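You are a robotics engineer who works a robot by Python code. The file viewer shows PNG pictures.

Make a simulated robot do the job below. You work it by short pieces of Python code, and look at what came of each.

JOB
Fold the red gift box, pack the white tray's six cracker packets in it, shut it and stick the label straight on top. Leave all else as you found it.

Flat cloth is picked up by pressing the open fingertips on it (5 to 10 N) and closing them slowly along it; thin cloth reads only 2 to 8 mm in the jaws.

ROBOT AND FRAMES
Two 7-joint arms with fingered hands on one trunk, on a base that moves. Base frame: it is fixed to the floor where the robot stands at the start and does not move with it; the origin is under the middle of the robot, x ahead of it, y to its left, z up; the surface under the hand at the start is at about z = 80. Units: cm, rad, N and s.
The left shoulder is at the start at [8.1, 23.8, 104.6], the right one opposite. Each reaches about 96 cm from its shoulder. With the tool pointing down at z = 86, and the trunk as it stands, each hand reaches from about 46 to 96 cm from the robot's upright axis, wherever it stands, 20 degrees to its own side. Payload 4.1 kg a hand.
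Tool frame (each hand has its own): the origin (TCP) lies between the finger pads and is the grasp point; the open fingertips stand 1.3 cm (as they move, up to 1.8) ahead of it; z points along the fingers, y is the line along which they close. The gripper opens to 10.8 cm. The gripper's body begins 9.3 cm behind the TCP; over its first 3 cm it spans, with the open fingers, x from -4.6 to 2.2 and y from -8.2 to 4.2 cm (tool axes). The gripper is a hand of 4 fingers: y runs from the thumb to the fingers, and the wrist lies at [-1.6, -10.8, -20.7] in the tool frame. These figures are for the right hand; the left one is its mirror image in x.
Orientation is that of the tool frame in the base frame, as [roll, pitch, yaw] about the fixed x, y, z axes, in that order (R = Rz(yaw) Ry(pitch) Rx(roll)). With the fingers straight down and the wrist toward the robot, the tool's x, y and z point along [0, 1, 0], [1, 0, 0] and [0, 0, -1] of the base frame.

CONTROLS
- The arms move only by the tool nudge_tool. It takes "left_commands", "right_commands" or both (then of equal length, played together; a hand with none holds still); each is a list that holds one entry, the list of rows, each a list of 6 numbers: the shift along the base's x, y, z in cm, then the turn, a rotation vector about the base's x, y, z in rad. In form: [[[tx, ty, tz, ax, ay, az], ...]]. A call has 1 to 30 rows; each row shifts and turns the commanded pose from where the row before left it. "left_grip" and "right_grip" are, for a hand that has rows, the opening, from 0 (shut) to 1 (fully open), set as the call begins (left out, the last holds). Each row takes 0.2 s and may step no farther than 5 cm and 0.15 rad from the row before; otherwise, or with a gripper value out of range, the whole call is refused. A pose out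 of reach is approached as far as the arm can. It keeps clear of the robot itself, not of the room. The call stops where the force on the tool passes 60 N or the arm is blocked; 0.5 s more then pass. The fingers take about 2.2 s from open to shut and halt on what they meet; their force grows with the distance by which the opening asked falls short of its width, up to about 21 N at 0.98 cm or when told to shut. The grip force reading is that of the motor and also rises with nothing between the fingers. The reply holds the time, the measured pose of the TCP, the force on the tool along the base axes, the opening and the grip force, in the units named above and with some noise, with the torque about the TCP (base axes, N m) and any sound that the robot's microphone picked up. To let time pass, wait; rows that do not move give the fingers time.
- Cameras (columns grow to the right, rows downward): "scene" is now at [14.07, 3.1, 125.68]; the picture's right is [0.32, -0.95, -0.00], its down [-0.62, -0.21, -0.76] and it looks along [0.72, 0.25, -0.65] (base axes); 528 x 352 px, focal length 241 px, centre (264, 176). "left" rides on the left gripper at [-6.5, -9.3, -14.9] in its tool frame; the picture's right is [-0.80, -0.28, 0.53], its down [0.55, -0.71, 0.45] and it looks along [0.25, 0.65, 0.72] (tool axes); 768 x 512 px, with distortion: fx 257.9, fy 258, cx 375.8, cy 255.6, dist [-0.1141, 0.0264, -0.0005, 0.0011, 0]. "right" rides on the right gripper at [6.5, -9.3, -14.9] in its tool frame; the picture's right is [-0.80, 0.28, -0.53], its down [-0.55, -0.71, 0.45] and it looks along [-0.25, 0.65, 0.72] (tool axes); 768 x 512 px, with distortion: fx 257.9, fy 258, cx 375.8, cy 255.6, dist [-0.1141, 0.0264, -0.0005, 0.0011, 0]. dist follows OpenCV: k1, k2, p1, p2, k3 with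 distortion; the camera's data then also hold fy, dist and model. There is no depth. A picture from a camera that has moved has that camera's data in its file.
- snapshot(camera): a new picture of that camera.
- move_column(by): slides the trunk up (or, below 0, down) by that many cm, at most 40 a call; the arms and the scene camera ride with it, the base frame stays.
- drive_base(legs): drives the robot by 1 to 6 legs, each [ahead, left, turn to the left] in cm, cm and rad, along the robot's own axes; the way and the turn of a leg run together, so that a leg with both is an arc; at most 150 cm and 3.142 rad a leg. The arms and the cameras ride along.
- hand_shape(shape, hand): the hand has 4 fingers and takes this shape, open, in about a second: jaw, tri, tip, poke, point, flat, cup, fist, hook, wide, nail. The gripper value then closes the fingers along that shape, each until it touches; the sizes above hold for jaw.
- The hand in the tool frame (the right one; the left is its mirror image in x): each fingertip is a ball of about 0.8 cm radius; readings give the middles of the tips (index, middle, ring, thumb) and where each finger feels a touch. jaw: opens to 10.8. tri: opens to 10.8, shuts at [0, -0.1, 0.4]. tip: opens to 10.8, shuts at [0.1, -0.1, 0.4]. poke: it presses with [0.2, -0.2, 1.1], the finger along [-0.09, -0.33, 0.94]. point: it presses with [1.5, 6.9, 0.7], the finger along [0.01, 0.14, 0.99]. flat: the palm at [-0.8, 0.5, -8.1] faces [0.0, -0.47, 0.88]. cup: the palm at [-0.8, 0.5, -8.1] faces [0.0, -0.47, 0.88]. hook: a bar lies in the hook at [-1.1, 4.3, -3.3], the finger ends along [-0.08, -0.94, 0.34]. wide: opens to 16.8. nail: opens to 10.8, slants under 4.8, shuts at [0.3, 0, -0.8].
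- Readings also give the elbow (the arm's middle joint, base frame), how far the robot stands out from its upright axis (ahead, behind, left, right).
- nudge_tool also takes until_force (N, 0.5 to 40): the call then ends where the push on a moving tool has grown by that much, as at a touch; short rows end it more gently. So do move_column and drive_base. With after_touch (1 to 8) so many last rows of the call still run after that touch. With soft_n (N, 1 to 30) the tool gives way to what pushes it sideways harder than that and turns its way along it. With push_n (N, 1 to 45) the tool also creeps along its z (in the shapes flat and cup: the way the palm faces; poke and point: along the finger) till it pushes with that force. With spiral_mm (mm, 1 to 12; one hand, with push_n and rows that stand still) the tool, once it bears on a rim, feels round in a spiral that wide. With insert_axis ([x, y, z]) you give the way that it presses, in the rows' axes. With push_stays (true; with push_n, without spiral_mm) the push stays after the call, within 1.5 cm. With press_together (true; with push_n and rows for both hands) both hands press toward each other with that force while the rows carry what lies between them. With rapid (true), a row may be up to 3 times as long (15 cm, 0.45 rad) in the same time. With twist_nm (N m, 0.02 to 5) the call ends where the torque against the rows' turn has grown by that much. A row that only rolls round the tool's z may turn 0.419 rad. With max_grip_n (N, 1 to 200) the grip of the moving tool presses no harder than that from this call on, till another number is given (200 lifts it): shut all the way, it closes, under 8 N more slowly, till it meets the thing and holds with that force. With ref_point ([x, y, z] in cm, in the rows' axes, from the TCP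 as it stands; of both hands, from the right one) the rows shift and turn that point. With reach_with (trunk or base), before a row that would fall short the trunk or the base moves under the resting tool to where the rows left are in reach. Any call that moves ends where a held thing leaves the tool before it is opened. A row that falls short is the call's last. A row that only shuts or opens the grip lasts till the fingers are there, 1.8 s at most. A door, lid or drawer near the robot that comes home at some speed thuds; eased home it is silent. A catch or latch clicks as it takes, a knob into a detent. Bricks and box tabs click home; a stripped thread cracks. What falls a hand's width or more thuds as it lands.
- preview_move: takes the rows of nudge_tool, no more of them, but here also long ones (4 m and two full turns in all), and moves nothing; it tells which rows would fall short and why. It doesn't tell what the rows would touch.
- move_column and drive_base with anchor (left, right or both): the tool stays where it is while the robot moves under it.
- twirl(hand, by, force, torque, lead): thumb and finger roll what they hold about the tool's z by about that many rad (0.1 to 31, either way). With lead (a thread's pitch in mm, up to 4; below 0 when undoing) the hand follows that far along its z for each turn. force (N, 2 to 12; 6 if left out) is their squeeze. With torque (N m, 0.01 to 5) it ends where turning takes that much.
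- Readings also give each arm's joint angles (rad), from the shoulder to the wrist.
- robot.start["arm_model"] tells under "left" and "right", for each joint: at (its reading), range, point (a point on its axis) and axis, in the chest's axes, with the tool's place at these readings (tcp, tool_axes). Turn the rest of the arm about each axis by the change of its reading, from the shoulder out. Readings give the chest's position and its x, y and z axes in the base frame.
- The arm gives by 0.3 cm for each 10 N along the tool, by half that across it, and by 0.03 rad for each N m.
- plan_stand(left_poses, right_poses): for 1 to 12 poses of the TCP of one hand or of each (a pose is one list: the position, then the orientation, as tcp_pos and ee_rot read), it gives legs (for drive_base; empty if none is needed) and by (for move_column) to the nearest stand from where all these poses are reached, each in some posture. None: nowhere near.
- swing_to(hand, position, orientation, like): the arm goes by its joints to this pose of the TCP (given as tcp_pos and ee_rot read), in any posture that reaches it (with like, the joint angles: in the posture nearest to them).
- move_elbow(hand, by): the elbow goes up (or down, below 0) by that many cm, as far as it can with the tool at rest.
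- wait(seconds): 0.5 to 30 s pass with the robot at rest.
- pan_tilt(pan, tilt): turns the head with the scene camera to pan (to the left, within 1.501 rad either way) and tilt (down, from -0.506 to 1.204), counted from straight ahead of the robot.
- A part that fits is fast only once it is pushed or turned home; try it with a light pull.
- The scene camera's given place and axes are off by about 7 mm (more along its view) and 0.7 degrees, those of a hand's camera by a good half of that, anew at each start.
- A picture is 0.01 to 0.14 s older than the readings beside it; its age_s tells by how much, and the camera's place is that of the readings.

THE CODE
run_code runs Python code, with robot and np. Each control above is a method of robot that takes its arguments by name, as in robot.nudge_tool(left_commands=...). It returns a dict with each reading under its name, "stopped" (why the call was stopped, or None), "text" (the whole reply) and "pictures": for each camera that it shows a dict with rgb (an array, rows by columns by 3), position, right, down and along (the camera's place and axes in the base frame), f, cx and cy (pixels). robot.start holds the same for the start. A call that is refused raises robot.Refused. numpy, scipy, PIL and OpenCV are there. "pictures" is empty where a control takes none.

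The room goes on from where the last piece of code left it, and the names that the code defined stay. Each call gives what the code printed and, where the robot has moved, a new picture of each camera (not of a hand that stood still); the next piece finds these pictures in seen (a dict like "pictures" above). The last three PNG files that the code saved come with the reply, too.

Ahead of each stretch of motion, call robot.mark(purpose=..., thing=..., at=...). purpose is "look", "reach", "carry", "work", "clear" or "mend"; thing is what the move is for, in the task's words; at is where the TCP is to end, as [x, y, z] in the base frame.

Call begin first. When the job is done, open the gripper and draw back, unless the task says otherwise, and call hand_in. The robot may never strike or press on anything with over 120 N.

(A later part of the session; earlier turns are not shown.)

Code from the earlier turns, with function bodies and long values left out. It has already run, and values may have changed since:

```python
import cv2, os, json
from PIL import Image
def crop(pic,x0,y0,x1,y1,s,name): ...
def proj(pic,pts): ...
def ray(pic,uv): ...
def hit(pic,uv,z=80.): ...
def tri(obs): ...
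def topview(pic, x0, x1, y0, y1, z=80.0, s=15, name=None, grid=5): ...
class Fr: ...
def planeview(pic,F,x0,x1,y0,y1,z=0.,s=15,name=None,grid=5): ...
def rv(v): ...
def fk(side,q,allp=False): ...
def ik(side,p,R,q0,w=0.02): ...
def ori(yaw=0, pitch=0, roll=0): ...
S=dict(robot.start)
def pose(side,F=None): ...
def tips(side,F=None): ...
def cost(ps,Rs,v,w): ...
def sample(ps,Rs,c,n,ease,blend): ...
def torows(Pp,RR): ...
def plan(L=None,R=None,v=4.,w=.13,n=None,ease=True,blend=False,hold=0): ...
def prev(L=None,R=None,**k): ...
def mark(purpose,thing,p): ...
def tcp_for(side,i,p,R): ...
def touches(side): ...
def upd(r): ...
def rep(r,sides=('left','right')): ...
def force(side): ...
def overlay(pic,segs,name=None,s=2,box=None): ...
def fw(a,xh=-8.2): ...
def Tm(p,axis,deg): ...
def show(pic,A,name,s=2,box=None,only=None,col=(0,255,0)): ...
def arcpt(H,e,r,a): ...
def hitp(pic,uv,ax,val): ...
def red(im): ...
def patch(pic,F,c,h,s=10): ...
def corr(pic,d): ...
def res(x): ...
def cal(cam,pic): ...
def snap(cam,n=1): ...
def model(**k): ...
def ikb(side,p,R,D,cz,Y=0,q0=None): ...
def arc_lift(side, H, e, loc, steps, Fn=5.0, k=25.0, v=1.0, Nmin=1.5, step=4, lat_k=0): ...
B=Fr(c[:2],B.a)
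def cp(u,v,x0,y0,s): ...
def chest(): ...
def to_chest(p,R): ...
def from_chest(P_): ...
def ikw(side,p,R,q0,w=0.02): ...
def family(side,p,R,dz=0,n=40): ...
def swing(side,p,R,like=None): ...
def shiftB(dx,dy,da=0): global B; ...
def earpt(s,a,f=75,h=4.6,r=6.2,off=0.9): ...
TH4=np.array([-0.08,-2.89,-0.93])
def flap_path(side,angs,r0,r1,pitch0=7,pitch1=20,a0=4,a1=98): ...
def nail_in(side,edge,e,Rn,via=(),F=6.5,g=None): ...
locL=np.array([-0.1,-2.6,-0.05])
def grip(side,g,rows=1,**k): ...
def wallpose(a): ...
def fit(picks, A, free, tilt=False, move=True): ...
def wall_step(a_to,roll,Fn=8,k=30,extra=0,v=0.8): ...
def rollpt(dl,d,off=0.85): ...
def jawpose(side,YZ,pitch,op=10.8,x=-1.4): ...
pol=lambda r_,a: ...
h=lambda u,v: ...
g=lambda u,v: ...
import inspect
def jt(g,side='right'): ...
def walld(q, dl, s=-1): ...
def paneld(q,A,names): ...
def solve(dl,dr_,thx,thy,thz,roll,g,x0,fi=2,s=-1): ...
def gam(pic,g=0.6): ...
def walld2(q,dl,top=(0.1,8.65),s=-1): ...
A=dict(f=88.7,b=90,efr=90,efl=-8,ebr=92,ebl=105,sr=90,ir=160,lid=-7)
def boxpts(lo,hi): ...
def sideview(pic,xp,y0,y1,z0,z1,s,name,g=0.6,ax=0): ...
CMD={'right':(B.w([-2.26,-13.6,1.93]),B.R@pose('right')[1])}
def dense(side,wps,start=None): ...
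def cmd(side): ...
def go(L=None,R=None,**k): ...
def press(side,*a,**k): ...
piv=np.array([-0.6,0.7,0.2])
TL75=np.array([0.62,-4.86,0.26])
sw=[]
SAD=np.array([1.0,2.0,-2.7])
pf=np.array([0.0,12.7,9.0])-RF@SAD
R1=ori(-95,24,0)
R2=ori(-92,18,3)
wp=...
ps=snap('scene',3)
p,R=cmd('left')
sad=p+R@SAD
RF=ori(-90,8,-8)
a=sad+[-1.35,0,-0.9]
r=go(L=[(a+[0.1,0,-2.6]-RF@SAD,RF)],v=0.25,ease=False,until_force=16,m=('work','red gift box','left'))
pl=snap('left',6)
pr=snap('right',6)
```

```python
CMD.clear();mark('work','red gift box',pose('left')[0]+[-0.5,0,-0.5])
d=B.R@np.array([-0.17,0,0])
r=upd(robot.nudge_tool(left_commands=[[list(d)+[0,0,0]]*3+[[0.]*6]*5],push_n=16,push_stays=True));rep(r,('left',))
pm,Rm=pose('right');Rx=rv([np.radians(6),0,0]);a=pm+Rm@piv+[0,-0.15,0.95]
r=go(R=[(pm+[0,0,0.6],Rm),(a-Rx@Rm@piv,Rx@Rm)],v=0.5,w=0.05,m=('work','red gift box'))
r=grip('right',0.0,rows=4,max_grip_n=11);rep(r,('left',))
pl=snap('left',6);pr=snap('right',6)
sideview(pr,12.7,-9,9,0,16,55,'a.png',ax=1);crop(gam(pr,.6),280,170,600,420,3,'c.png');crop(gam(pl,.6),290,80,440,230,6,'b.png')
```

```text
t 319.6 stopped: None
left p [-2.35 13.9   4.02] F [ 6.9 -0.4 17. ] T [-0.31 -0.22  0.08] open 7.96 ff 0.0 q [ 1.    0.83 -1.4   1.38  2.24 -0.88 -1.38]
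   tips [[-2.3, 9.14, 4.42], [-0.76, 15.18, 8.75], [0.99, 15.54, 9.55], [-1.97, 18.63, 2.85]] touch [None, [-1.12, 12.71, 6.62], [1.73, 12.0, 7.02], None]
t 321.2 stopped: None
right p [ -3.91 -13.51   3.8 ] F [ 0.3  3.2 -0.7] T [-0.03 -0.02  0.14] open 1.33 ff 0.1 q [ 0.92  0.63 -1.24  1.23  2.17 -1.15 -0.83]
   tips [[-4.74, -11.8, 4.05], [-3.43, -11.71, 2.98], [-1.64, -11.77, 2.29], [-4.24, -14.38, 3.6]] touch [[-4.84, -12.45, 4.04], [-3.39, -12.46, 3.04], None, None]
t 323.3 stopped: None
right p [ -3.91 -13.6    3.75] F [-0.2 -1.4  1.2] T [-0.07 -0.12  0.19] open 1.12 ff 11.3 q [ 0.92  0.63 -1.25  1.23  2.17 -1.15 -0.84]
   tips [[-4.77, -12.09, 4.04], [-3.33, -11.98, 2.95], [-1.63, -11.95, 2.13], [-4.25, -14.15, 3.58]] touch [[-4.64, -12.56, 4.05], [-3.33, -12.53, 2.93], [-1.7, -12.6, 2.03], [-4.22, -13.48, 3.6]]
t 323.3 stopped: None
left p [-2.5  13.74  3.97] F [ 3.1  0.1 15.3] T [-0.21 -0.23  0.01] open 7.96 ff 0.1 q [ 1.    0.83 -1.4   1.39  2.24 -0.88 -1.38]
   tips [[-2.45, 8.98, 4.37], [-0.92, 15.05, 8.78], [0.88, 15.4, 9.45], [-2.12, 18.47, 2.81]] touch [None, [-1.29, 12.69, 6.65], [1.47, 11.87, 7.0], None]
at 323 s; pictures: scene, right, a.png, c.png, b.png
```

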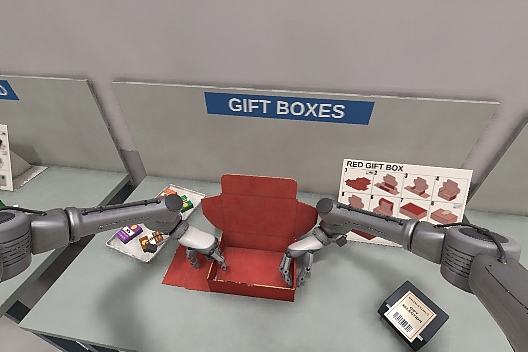

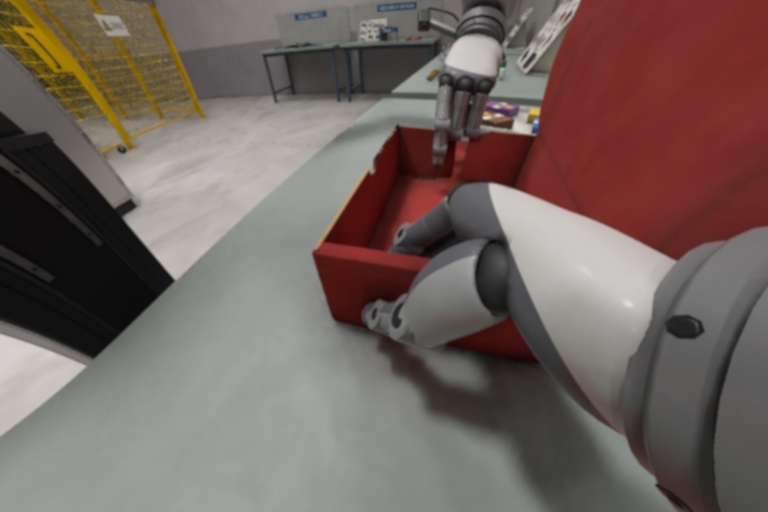

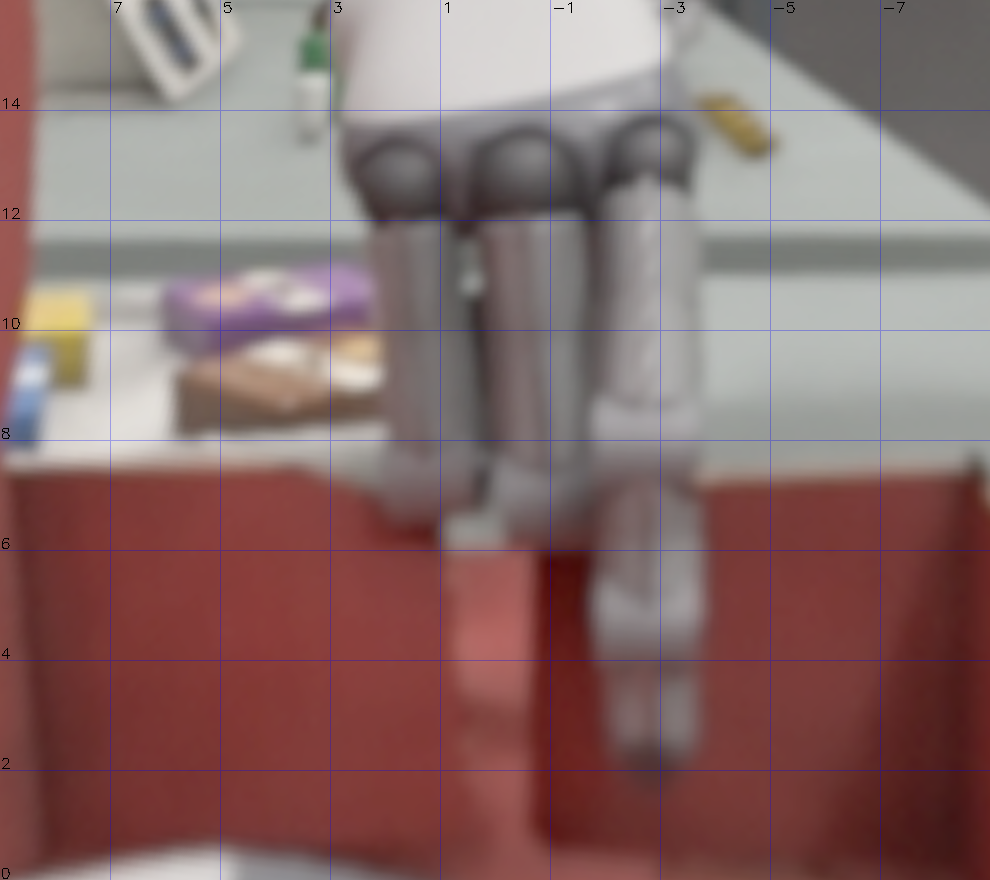

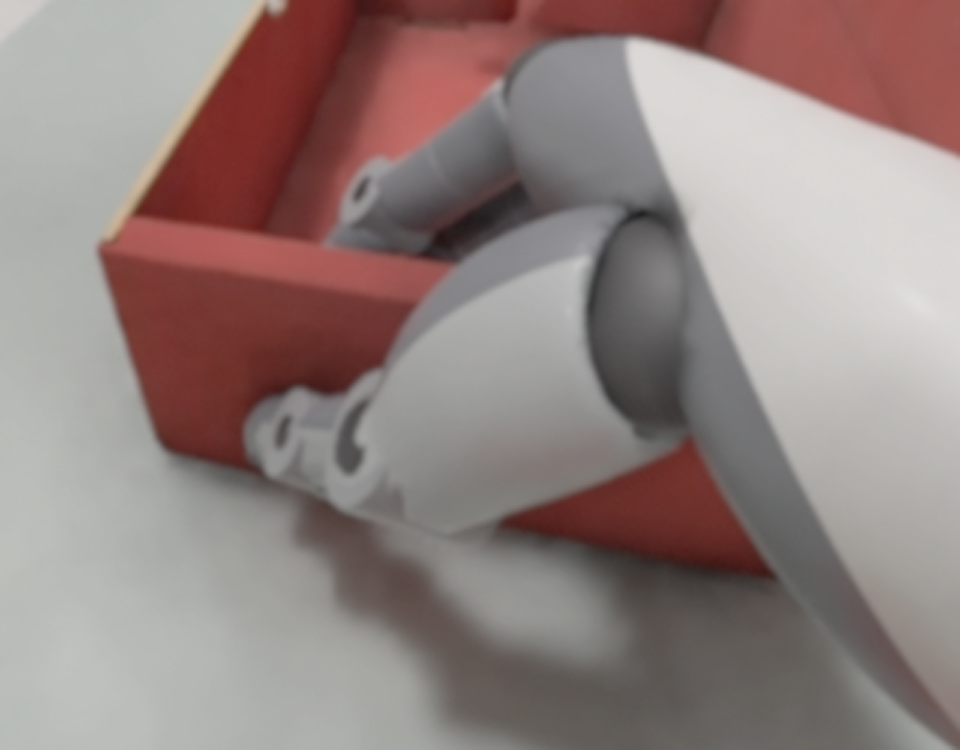

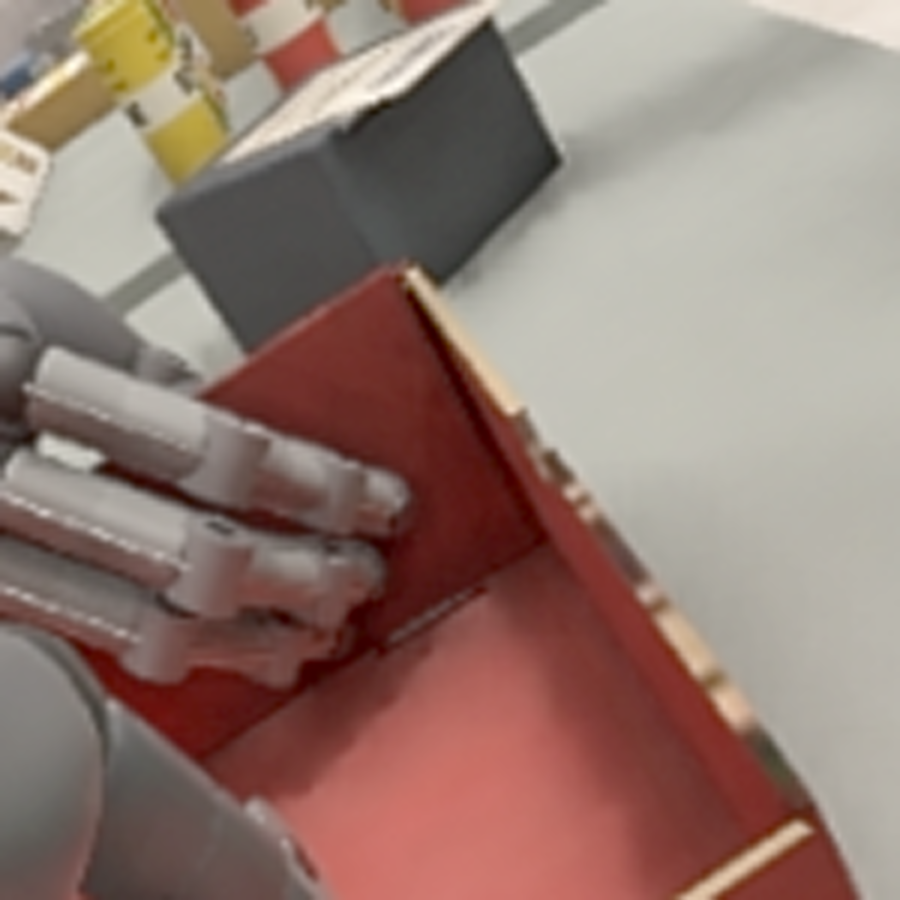

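```python
CMD.pop('right',None);p,R=pose('right')
r=go(R=[(p+[0,0,-0.5],None),(p+[-0.3,0,-2.0],rv([0,np.radians(3),0])@R)],n=14,ease=False,hold=3,until_force=40,m=('work','red gift box'));rep(r,('left',));print(S.get('right_mean force'))
pl=snap('left',8);pr=snap('right',6)
crop(gam(pr,.6),280,170,600,420,3,'c.png');crop(gam(pl,.5),290,110,400,230,8,'b.png')
```

```text
t 327.2 stopped: None
right p [ -3.7  -13.45   2.97] F [-3.8 -8.3 38.4] T [-0.07 -2.2   0.42] open 1.11 ff 10.7 q [ 0.91  0.6  -1.23  1.18  2.16 -1.17 -0.87]
   tips [[-4.57, -12.09, 3.25], [-3.08, -12.1, 2.2], [-1.47, -12.12, 1.43], [-3.93, -14.16, 2.74]] touch [[-4.55, -12.66, 3.28], [-3.07, -12.68, 2.1], [-1.52, -12.63, 1.42], [-3.96, -13.66, 2.8]]
  > heard: click, click
t 327.2 stopped: None
left p [-2.61 13.73  3.91] F [ 7.3  0.7 13.7] T [-0.16 -0.01  0.09] open 7.96 ff 0.0 q [ 1.    0.82 -1.4   1.37  2.25 -0.89 -1.38]
   tips [[-2.54, 8.96, 4.3], [-1.05, 15.0, 8.78], [0.79, 15.51, 9.39], [-2.24, 18.46, 2.75]] touch [None, [-1.4, 12.51, 6.58], [1.36, 11.82, 6.87], None]
  > heard: click, click
[-2.95, -7.75, 37.88]
at 327 s; pictures: scene, right, c.png, b.png
```

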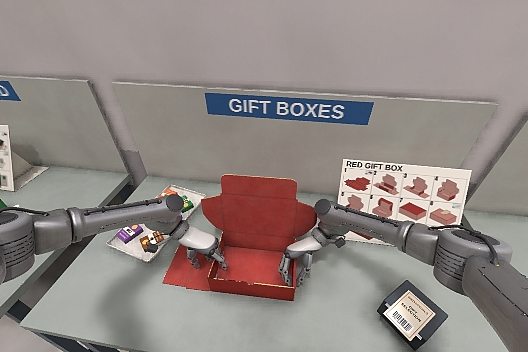

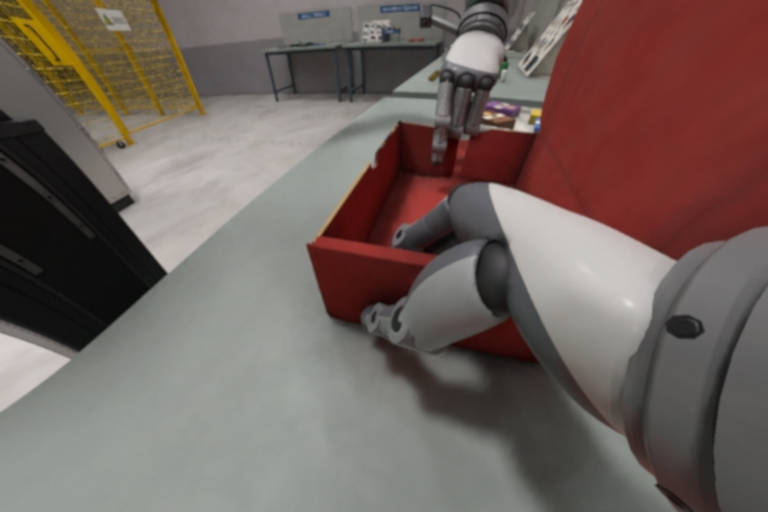

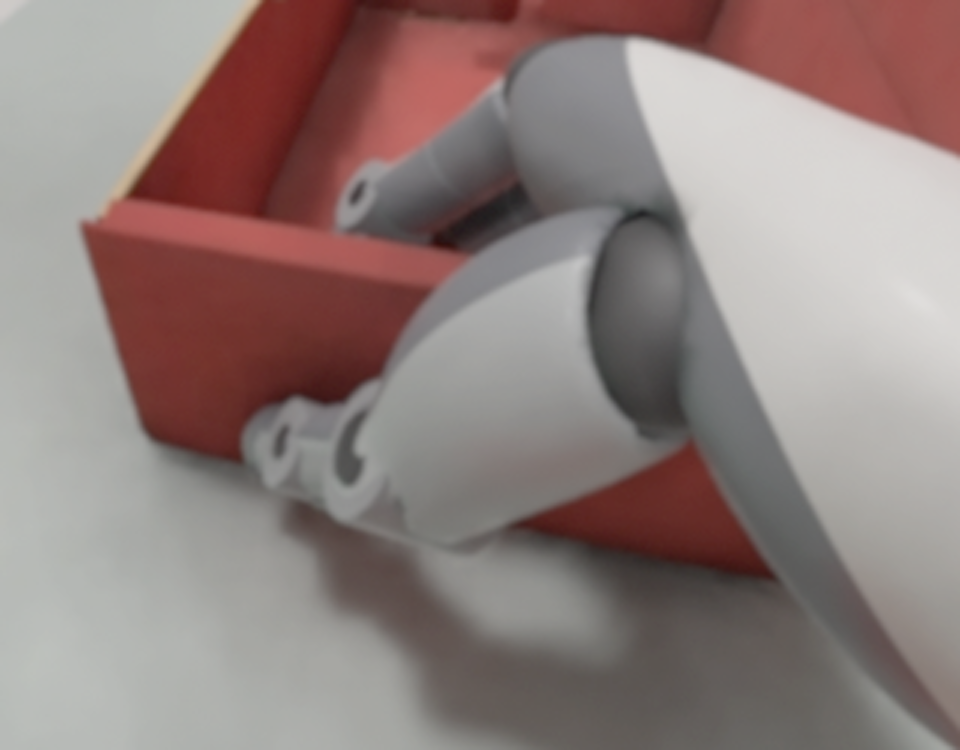

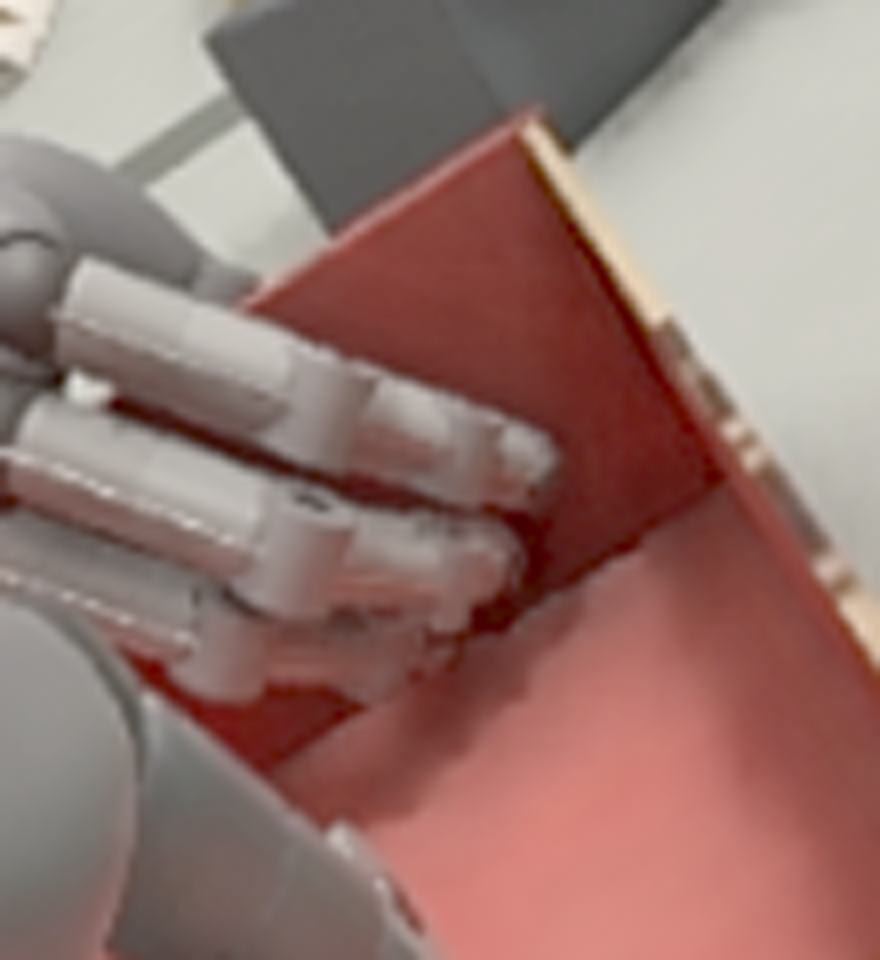

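```python
ps=snap('scene',4);pl=snap('left',4)
crop(ps,95,165,335,315,4,'a.png');crop(gam(pl,.8),260,90,620,512,2,'b.png')
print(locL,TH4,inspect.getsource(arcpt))
```

```text
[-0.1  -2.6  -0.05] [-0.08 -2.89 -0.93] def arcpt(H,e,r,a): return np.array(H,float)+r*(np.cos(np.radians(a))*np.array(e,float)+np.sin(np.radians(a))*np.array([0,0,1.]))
at 327 s; pictures: a.png, b.png
```

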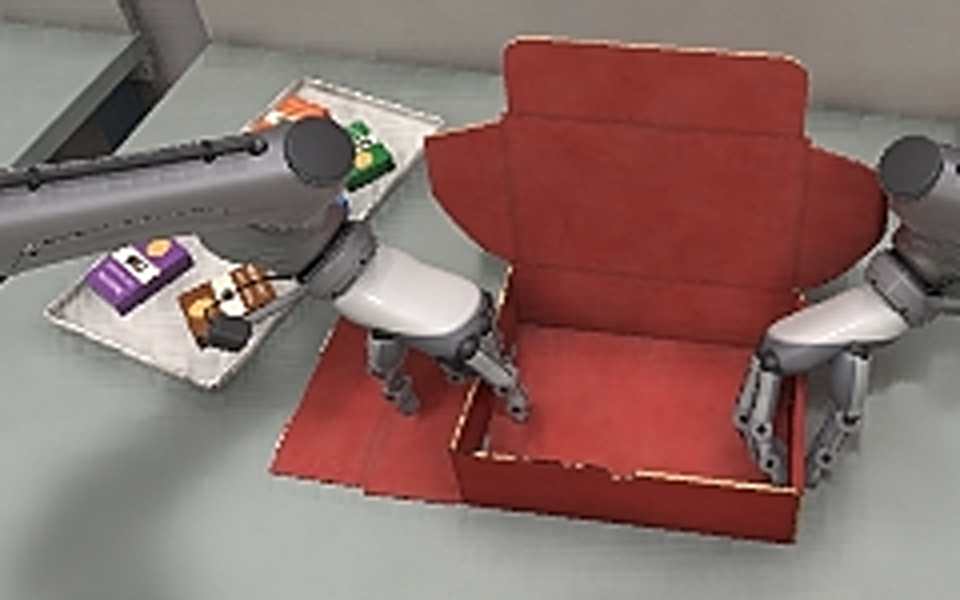

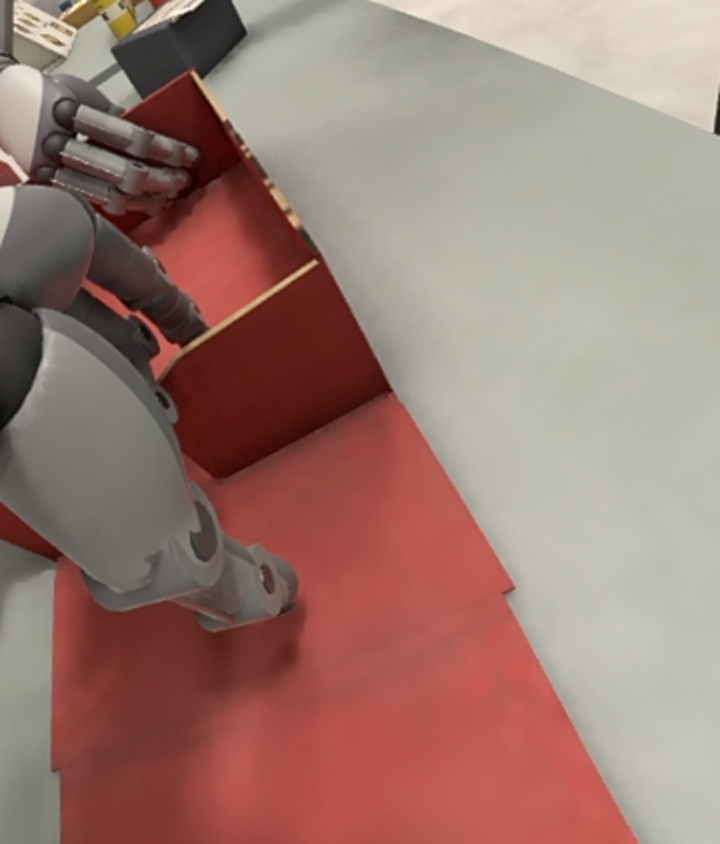

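```python
A.update(f=90,b=88,lid=-5,efl=90,ebl=95,sr=90,ir=180)
pk=[(pl,cp(514,589,260,90,2),'sl',1),(pl,cp(51,769,260,90,2),'sl',2),(pl,cp(195,69,260,90,2),'front',1),(pl,cp(395,392,260,90,2),'sl',0),
(ps,cp(271,471,95,165,4),'il',1),(ps,cp(795,541,95,165,4),'sr',0),(ps,cp(428,139,95,165,4),'dl',4),(ps,cp(620,477,95,165,4),'front',3)]
x=fit(pk,A,['f','lid'])
shiftB(x[0],x[1],np.degrees(x[2]));A['f']=x[6];A['lid']=x[7]
PSUCC=pose('right');print(np.round(PSUCC[0],2),np.round(PSUCC[1],2),np.degrees(B.a))
TRAY=np.array([hitp(ps,cp(*uv,95,165,4),2,1.3) for uv in [(212,386),(44,314),(303,78),(446,121)]]);print(np.round(TRAY,1));TRAYw=B.w(TRAY)
Rn=ori(-79,7,-5);pn=np.array([0,30.4,1.3])-Rn@np.array([0.08,-2.89,-0.93]);print(pn)
p,R=pose('left');prev(L=[(p+[0,0.3,6.5],R),(pn+[0,-3,8],Rn),(pn,Rn)])
q,e=ikw('left',pn,Rn,S['left_joint angles']);print(np.round(q,2),np.round([from_chest(j) for j in fk('left',q,True)[2]],0))
```

```text
shift [ 0.17 -0.12] turn 0.67 z 0.00 tilt [ 0. -0.] {'f': np.float64(89.5), 'lid': np.float64(-5.8)}
[[-1.3, -0.6], [0.9, -0.1], [-0.5, -0.8], [0.5, 2.4], [-1.1, -0.1], [-0.8, 0.4], [-2.1, -0.6], [-0.2, 0.1]]
[ -4.02 -13.29   2.97] [[-0.8   0.01 -0.59]
 [-0.03  1.    0.05]
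 [ 0.59  0.06 -0.8 ]] 9.427111043123277
[[-1.7 36.6  1.3]
 [ 3.4 55.5  1.3]
 [37.9 45.7  1.3]
 [32.7 26.7  1.3]]
[ 0.44188224 27.44828696  0.73827926]
8 rows: every row is in reach
left fingertips at the last pose, as now bent (base frame): [[74.5, 43.6, 80.2], [73.8, 49.7, 85.0], [75.3, 50.6, 85.6], [71.6, 52.7, 79.2]]
[ 0.9   0.82 -1.27  0.99  2.31 -1.02 -1.58] [[-53.   8.  54.]
 [-52.  15.  54.]
 [-45.  23.  50.]
 [-27.  40.  40.]
 [-17.  41.  34.]
 [  1.  41.  20.]
 [  2.  37.  16.]]
at 327 s; pictures: scene
```

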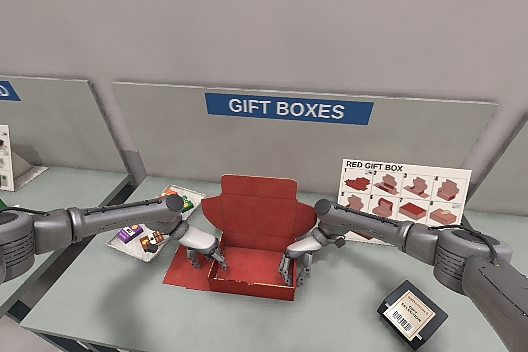

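```python
import inspect
ps=snap('scene',3);pl=snap('left',2);pr=snap('right',2)
Image.fromarray(cv2.resize(ps['rgb'],None,fx=2.5,fy=2.5,interpolation=cv2.INTER_CUBIC)).save('s.png')
Image.fromarray(cv2.resize(gam(pl,0.7),None,fx=1.6,fy=1.6,interpolation=cv2.INTER_CUBIC)).save('l.png')
Image.fromarray(cv2.resize(gam(pr,0.7),None,fx=1.6,fy=1.6,interpolation=cv2.INTER_CUBIC)).save('r.png')
for s in ('left','right'): print(s,pose(s)[0],tips(s),force(s))
```

```text
left [-2.61492046 13.87649388  3.91      ] [[-2.60792078  9.10925379  4.29571103]
 [-1.04486347 15.13194091  8.78003838]
 [ 0.79826531 15.62039676  9.39133794]
 [-2.19360059 18.59991817  2.7535604 ]] [ 7.29893984  0.61276194 13.7       ]
right [ -4.02356497 -13.2896656    2.97      ] [[ -4.87922405 -11.91564259   3.2514397 ]
 [ -3.391692   -11.95053403   2.19956947]
 [ -1.78221024 -11.98212361   1.43127879]
 [ -4.26633665 -13.99624083   2.74480376]] [-3.90761327 -8.27167205 38.4       ]
at 327 s; pictures: s.png, l.png, r.png
```

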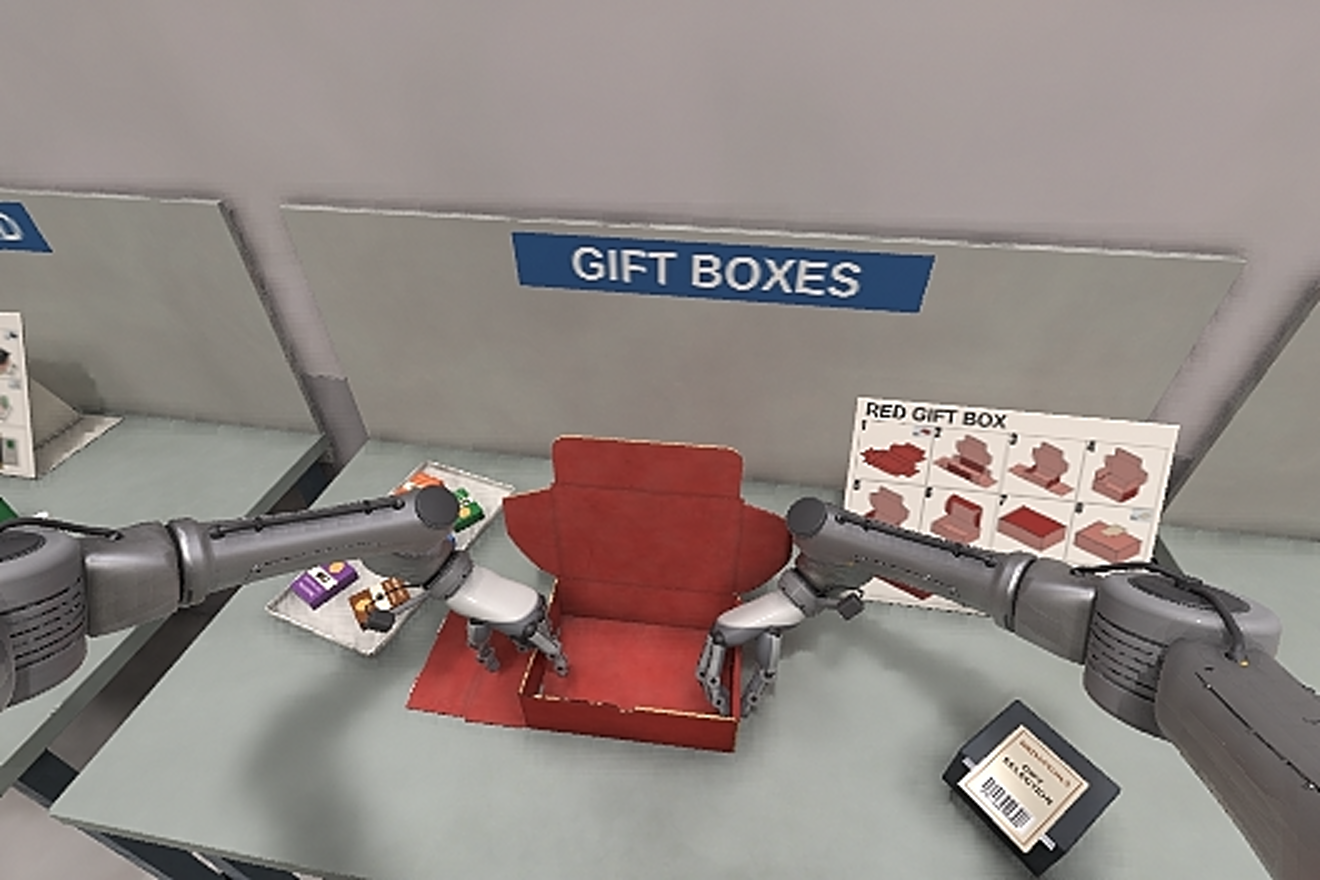

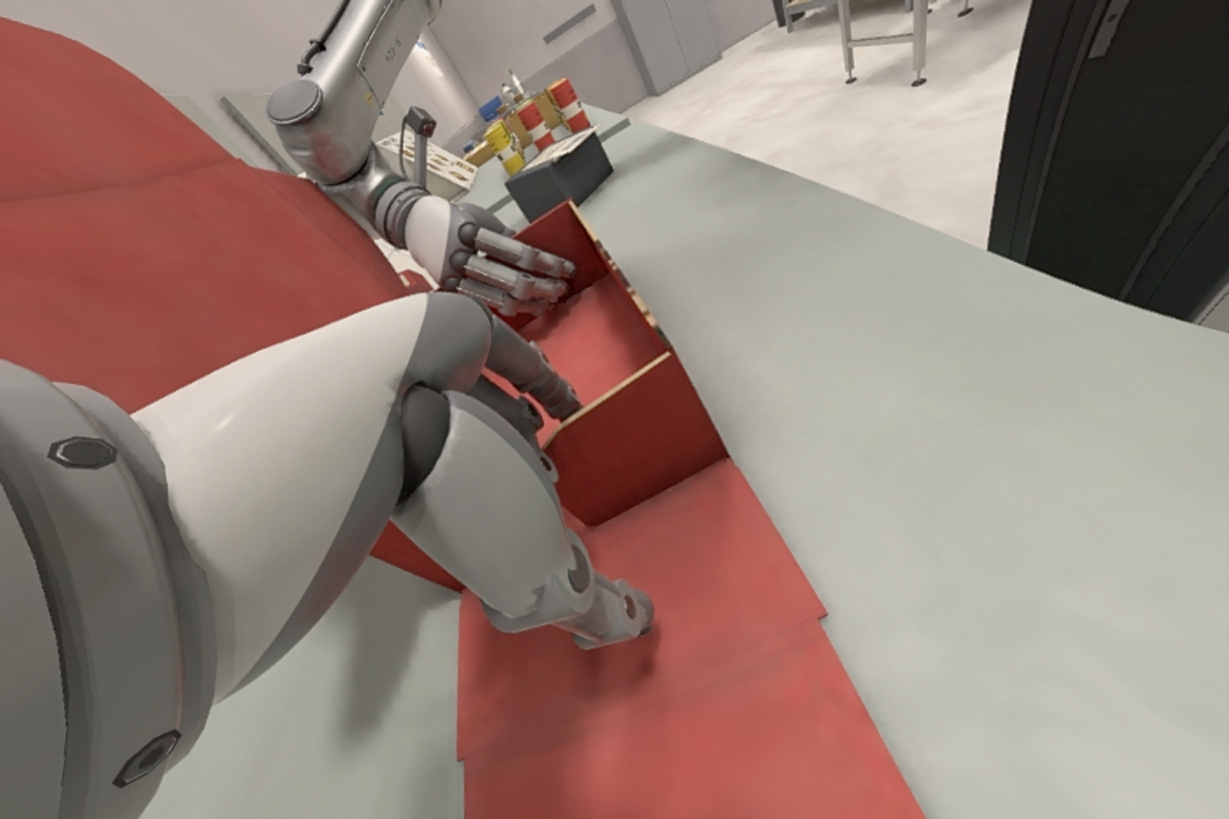

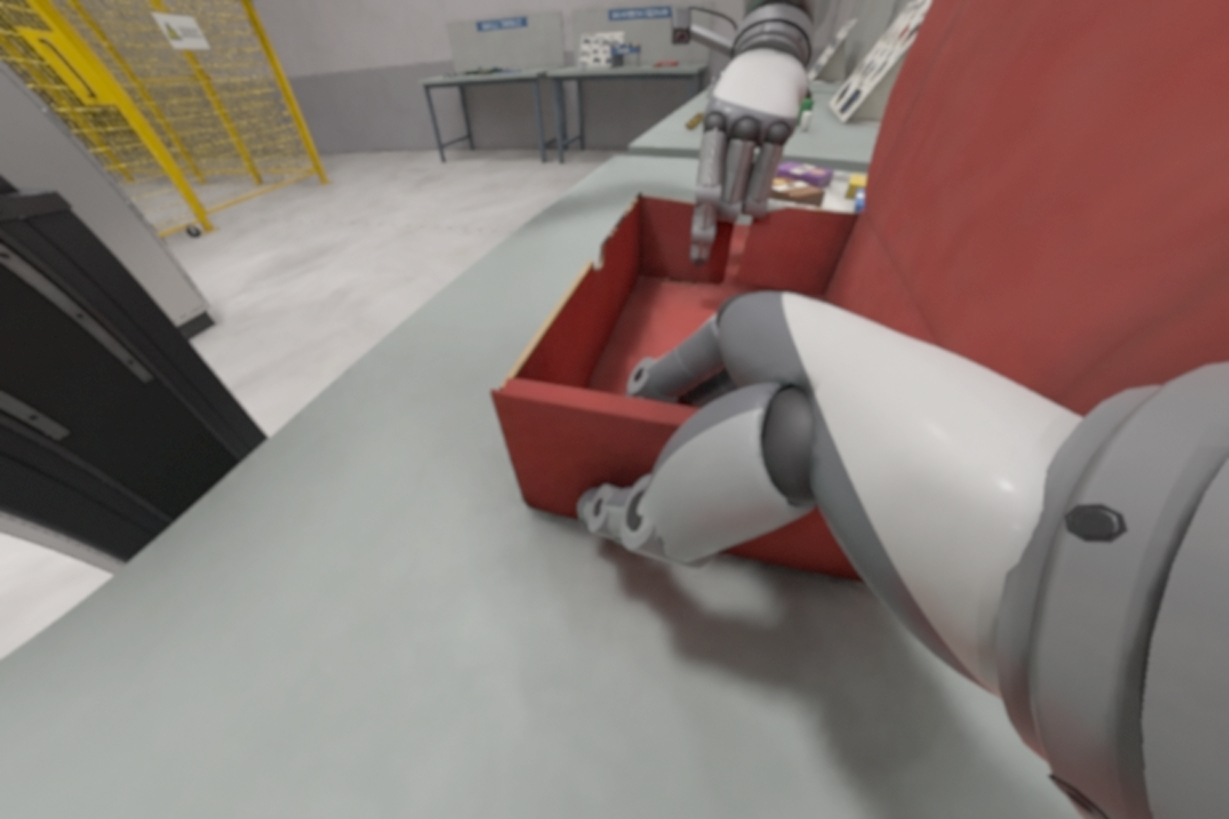

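```python
import linecache
print(S['left_touch'],S['left_fingertips'])
planeview(dict(pl,rgb=gam(pl,0.7)),B,-12,12,10,34,0.25,40,'a.png',grid=2)
crop(gam(pl,0.55),260,170,440,420,5,'b.png')
show(ps,A,'c.png',5,(100,160,330,320))
```

```text
[None, [0.87, 1.64, -2.58], [3.57, 2.43, -3.09], None] [[0.0, 4.77, 0.35], [0.95, -0.48, -5.16], [2.7, -0.85, -6.06], [0.52, -4.84, 0.36]]
at 327 s; pictures: a.png, b.png, c.png
```

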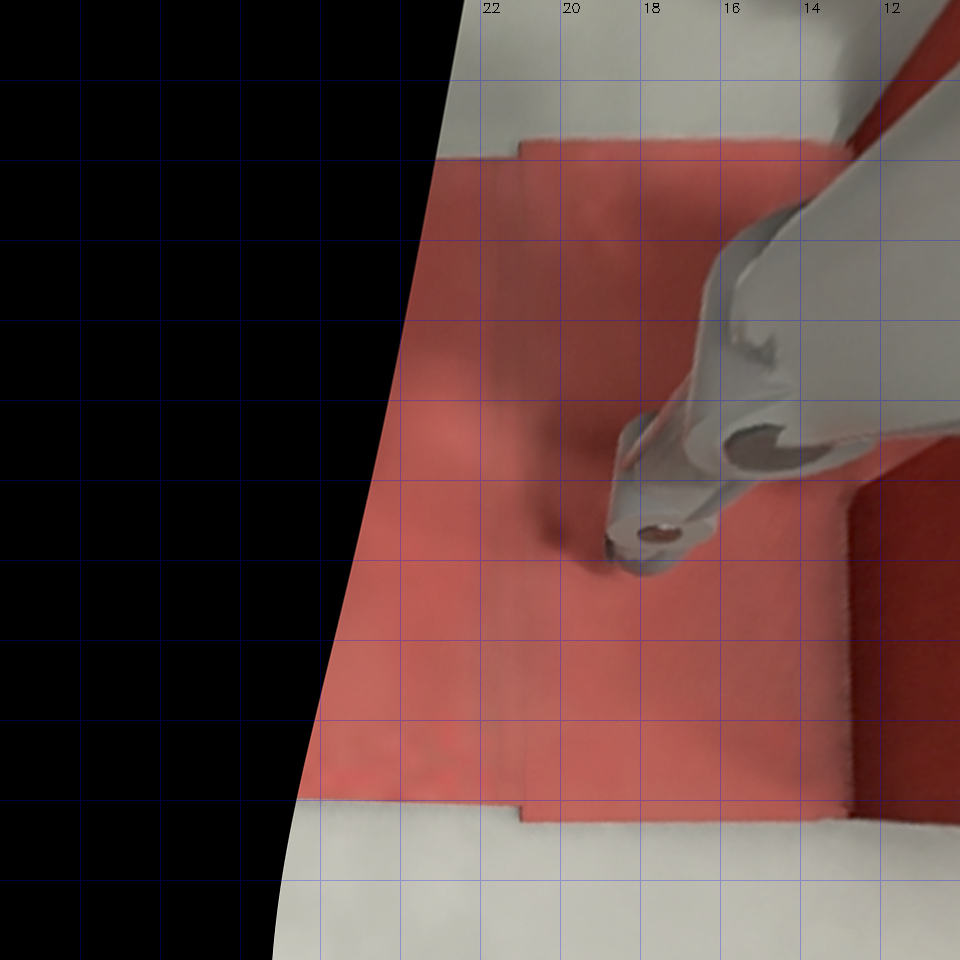

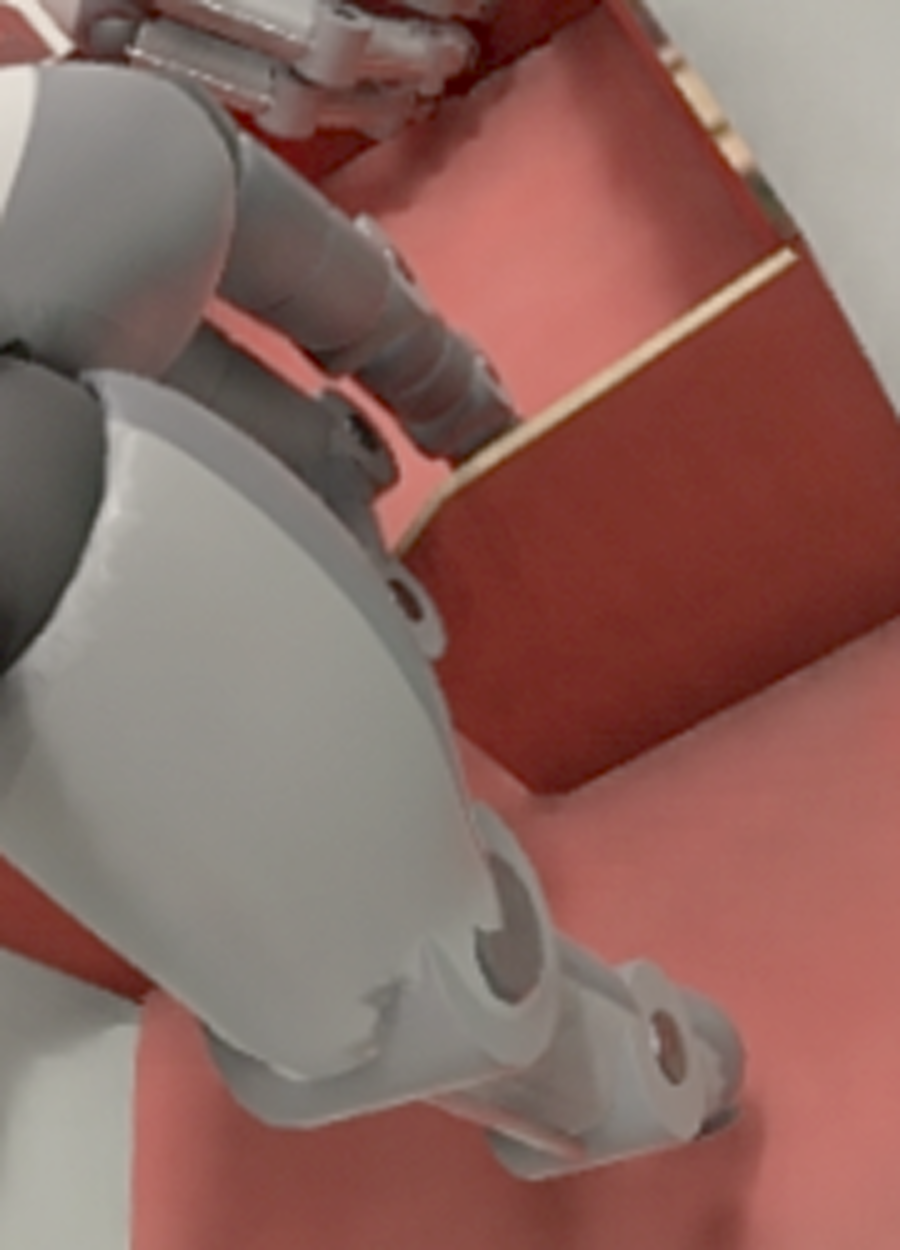

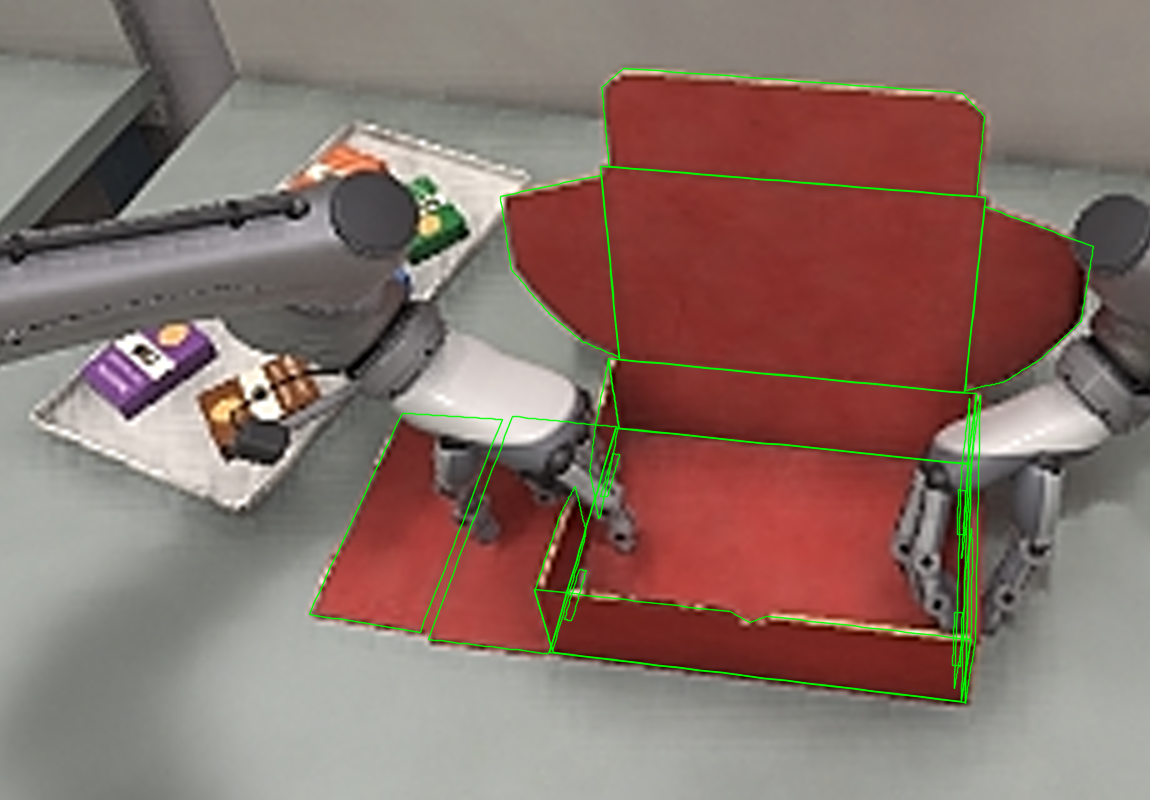

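```python
mark('work','red gift box',pose('right')[0])
try:
    r=press('right',30,rows=1,insert_axis=[0,0,-1])
except robot.Refused as e:
    print('refused',e)
```

```text
t 327.9 stopped: None
right p [ -4.03 -13.29   3.  ] F [-2.7 -6.  32.7] T [-0.09 -1.99  0.36] open 1.12 ff 11.0 q [ 0.91  0.6  -1.23  1.18  2.16 -1.17 -0.87]
   tips [[-4.89, -11.92, 3.28], [-3.41, -11.95, 2.23], [-1.8, -11.98, 1.46], [-4.28, -14.04, 2.75]] touch [[-4.88, -12.4, 3.38], [-3.45, -12.47, 2.17], [-1.76, -12.46, 1.39], [-4.26, -13.47, 2.84]]
at 328 s; pictures: scene
```

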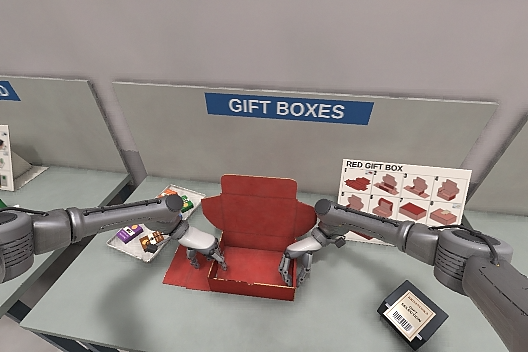

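```python
Rl=ori(-79,7,-5)
mark('reach','red gift box',(0.44,27.45,0.74))
r=upd(robot.hand_shape(shape='nail',hand='left'));CMD.pop('left',None);rep(r)
p,R=pose('left')
ok=nail_in('left',(0,29.25,0),(0,1,0),Rl,via=[(p+[0,0.2,3.5],R),(p+[0.3,2.0,6.4],R),((-1,22,9.0),ori(-84,7,-6)),((0.3,26.8,4.5),Rl)],g=0.37)
print(ok);rep(r if False else {'time':S['time'],'stopped':None,'text':''})
pl=snap('left',2);ps=snap('scene',2)
show(ps,A,'c.png',5,(100,160,330,320));show(pl,A,'b.png',2,(100,0,700,512))
```

```text
t 328.8 stopped: None
left p [-2.65 13.93  3.91] F [ 5.2  1.3 14.9] T [-0.28 -0.2   0.04] open 10.1 ff 0.0 q [ 1.    0.82 -1.4   1.38  2.24 -0.89 -1.38]
   tips [[-2.62, 7.95, 4.59], [-1.18, 15.13, 8.89], [0.75, 15.54, 9.38], [-1.96, 19.87, 2.74]] touch [None, [-1.49, 12.64, 6.65], [1.33, 11.83, 6.91], None]
right p [ -4.03 -13.29   3.  ] F [-2.1 -6.1 32.5] T [-0.07 -2.04  0.39] open 1.12 ff 10.8 q [ 0.91  0.6  -1.23  1.18  2.16 -1.17 -0.87]
   tips [[-4.89, -11.92, 3.28], [-3.41, -11.95, 2.23], [-1.8, -11.98, 1.46], [-4.28, -14.04, 2.75]] touch [[-4.9, -12.44, 3.4], [-3.39, -12.6, 2.19], [-1.75, -12.53, 1.39], [-4.29, -13.47, 2.8]]
t 332.2 stopped: stopped in row 3 (left hand): the force on the tool changed by as much as was asked; the commanded pose now lies on the row's line, as far along as the tool got
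left p [ 0.12 27.62  0.21] F [-0.9 -0.1  4.6] T [0.1  0.05 0.04] open 3.91 ff 0.0 q [ 0.9   0.84 -1.3   1.03  2.3  -1.   -1.56]
   tips [[0.59, 24.94, 1.28], [1.43, 28.78, 5.03], [2.95, 29.56, 5.82], [-0.3, 30.48, 0.83]] touch [None, None, None, [-0.56, 29.9, -0.02]]
t 334.9 stopped: stopped in row 10 (left hand): the force on the tool changed by as much as was asked; the commanded pose now lies on the row's line, as far along as the tool got
left p [ 0.14 26.8   0.37] F [-0.1  4.6  3.5] T [0.09 0.03 0.03] open 3.97 ff 0.0 q [ 0.91  0.84 -1.3   1.07  2.28 -0.97 -1.53]
   tips [[0.6, 24.11, 1.42], [1.45, 27.92, 5.2], [2.96, 28.69, 6.0], [-0.31, 29.77, 0.94]] touch [None, None, None, [-0.39, 29.12, 0.28]]
[None, None, None, [-0.07, -2.38, -0.14]] [0.06, -2.93, -0.88] [-0.13  0.55  0.74]
True
t 334.9 stopped: None
left p [ 0.14 26.8   0.37] F [-0.1  4.6  3.5] T [0.09 0.03 0.03] open 3.97 ff 0.0 q [ 0.91  0.84 -1.3   1.07  2.28 -0.97 -1.53]
   tips [[0.6, 24.11, 1.42], [1.45, 27.92, 5.2], [2.96, 28.69, 6.0], [-0.31, 29.77, 0.94]] touch [None, None, None, [-0.39, 29.12, 0.28]]
right p [ -4.01 -13.05   2.87] F [-0.7 -2.9 30.5] T [-0.06 -1.98  0.26] open 1.08 ff 10.4 q [ 0.91  0.6  -1.23  1.18  2.16 -1.16 -0.87]
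   tips [[-4.86, -11.67, 3.15], [-3.28, -11.51, 2.08], [-1.77, -11.75, 1.32], [-4.26, -13.76, 2.68]] touch [[-4.91, -12.16, 3.18], [-3.37, -12.21, 2.09], [-1.84, -12.29, 1.28], [-4.21, -13.06, 2.65]]
  >
at 335 s; pictures: scene, left, c.png, b.png
```

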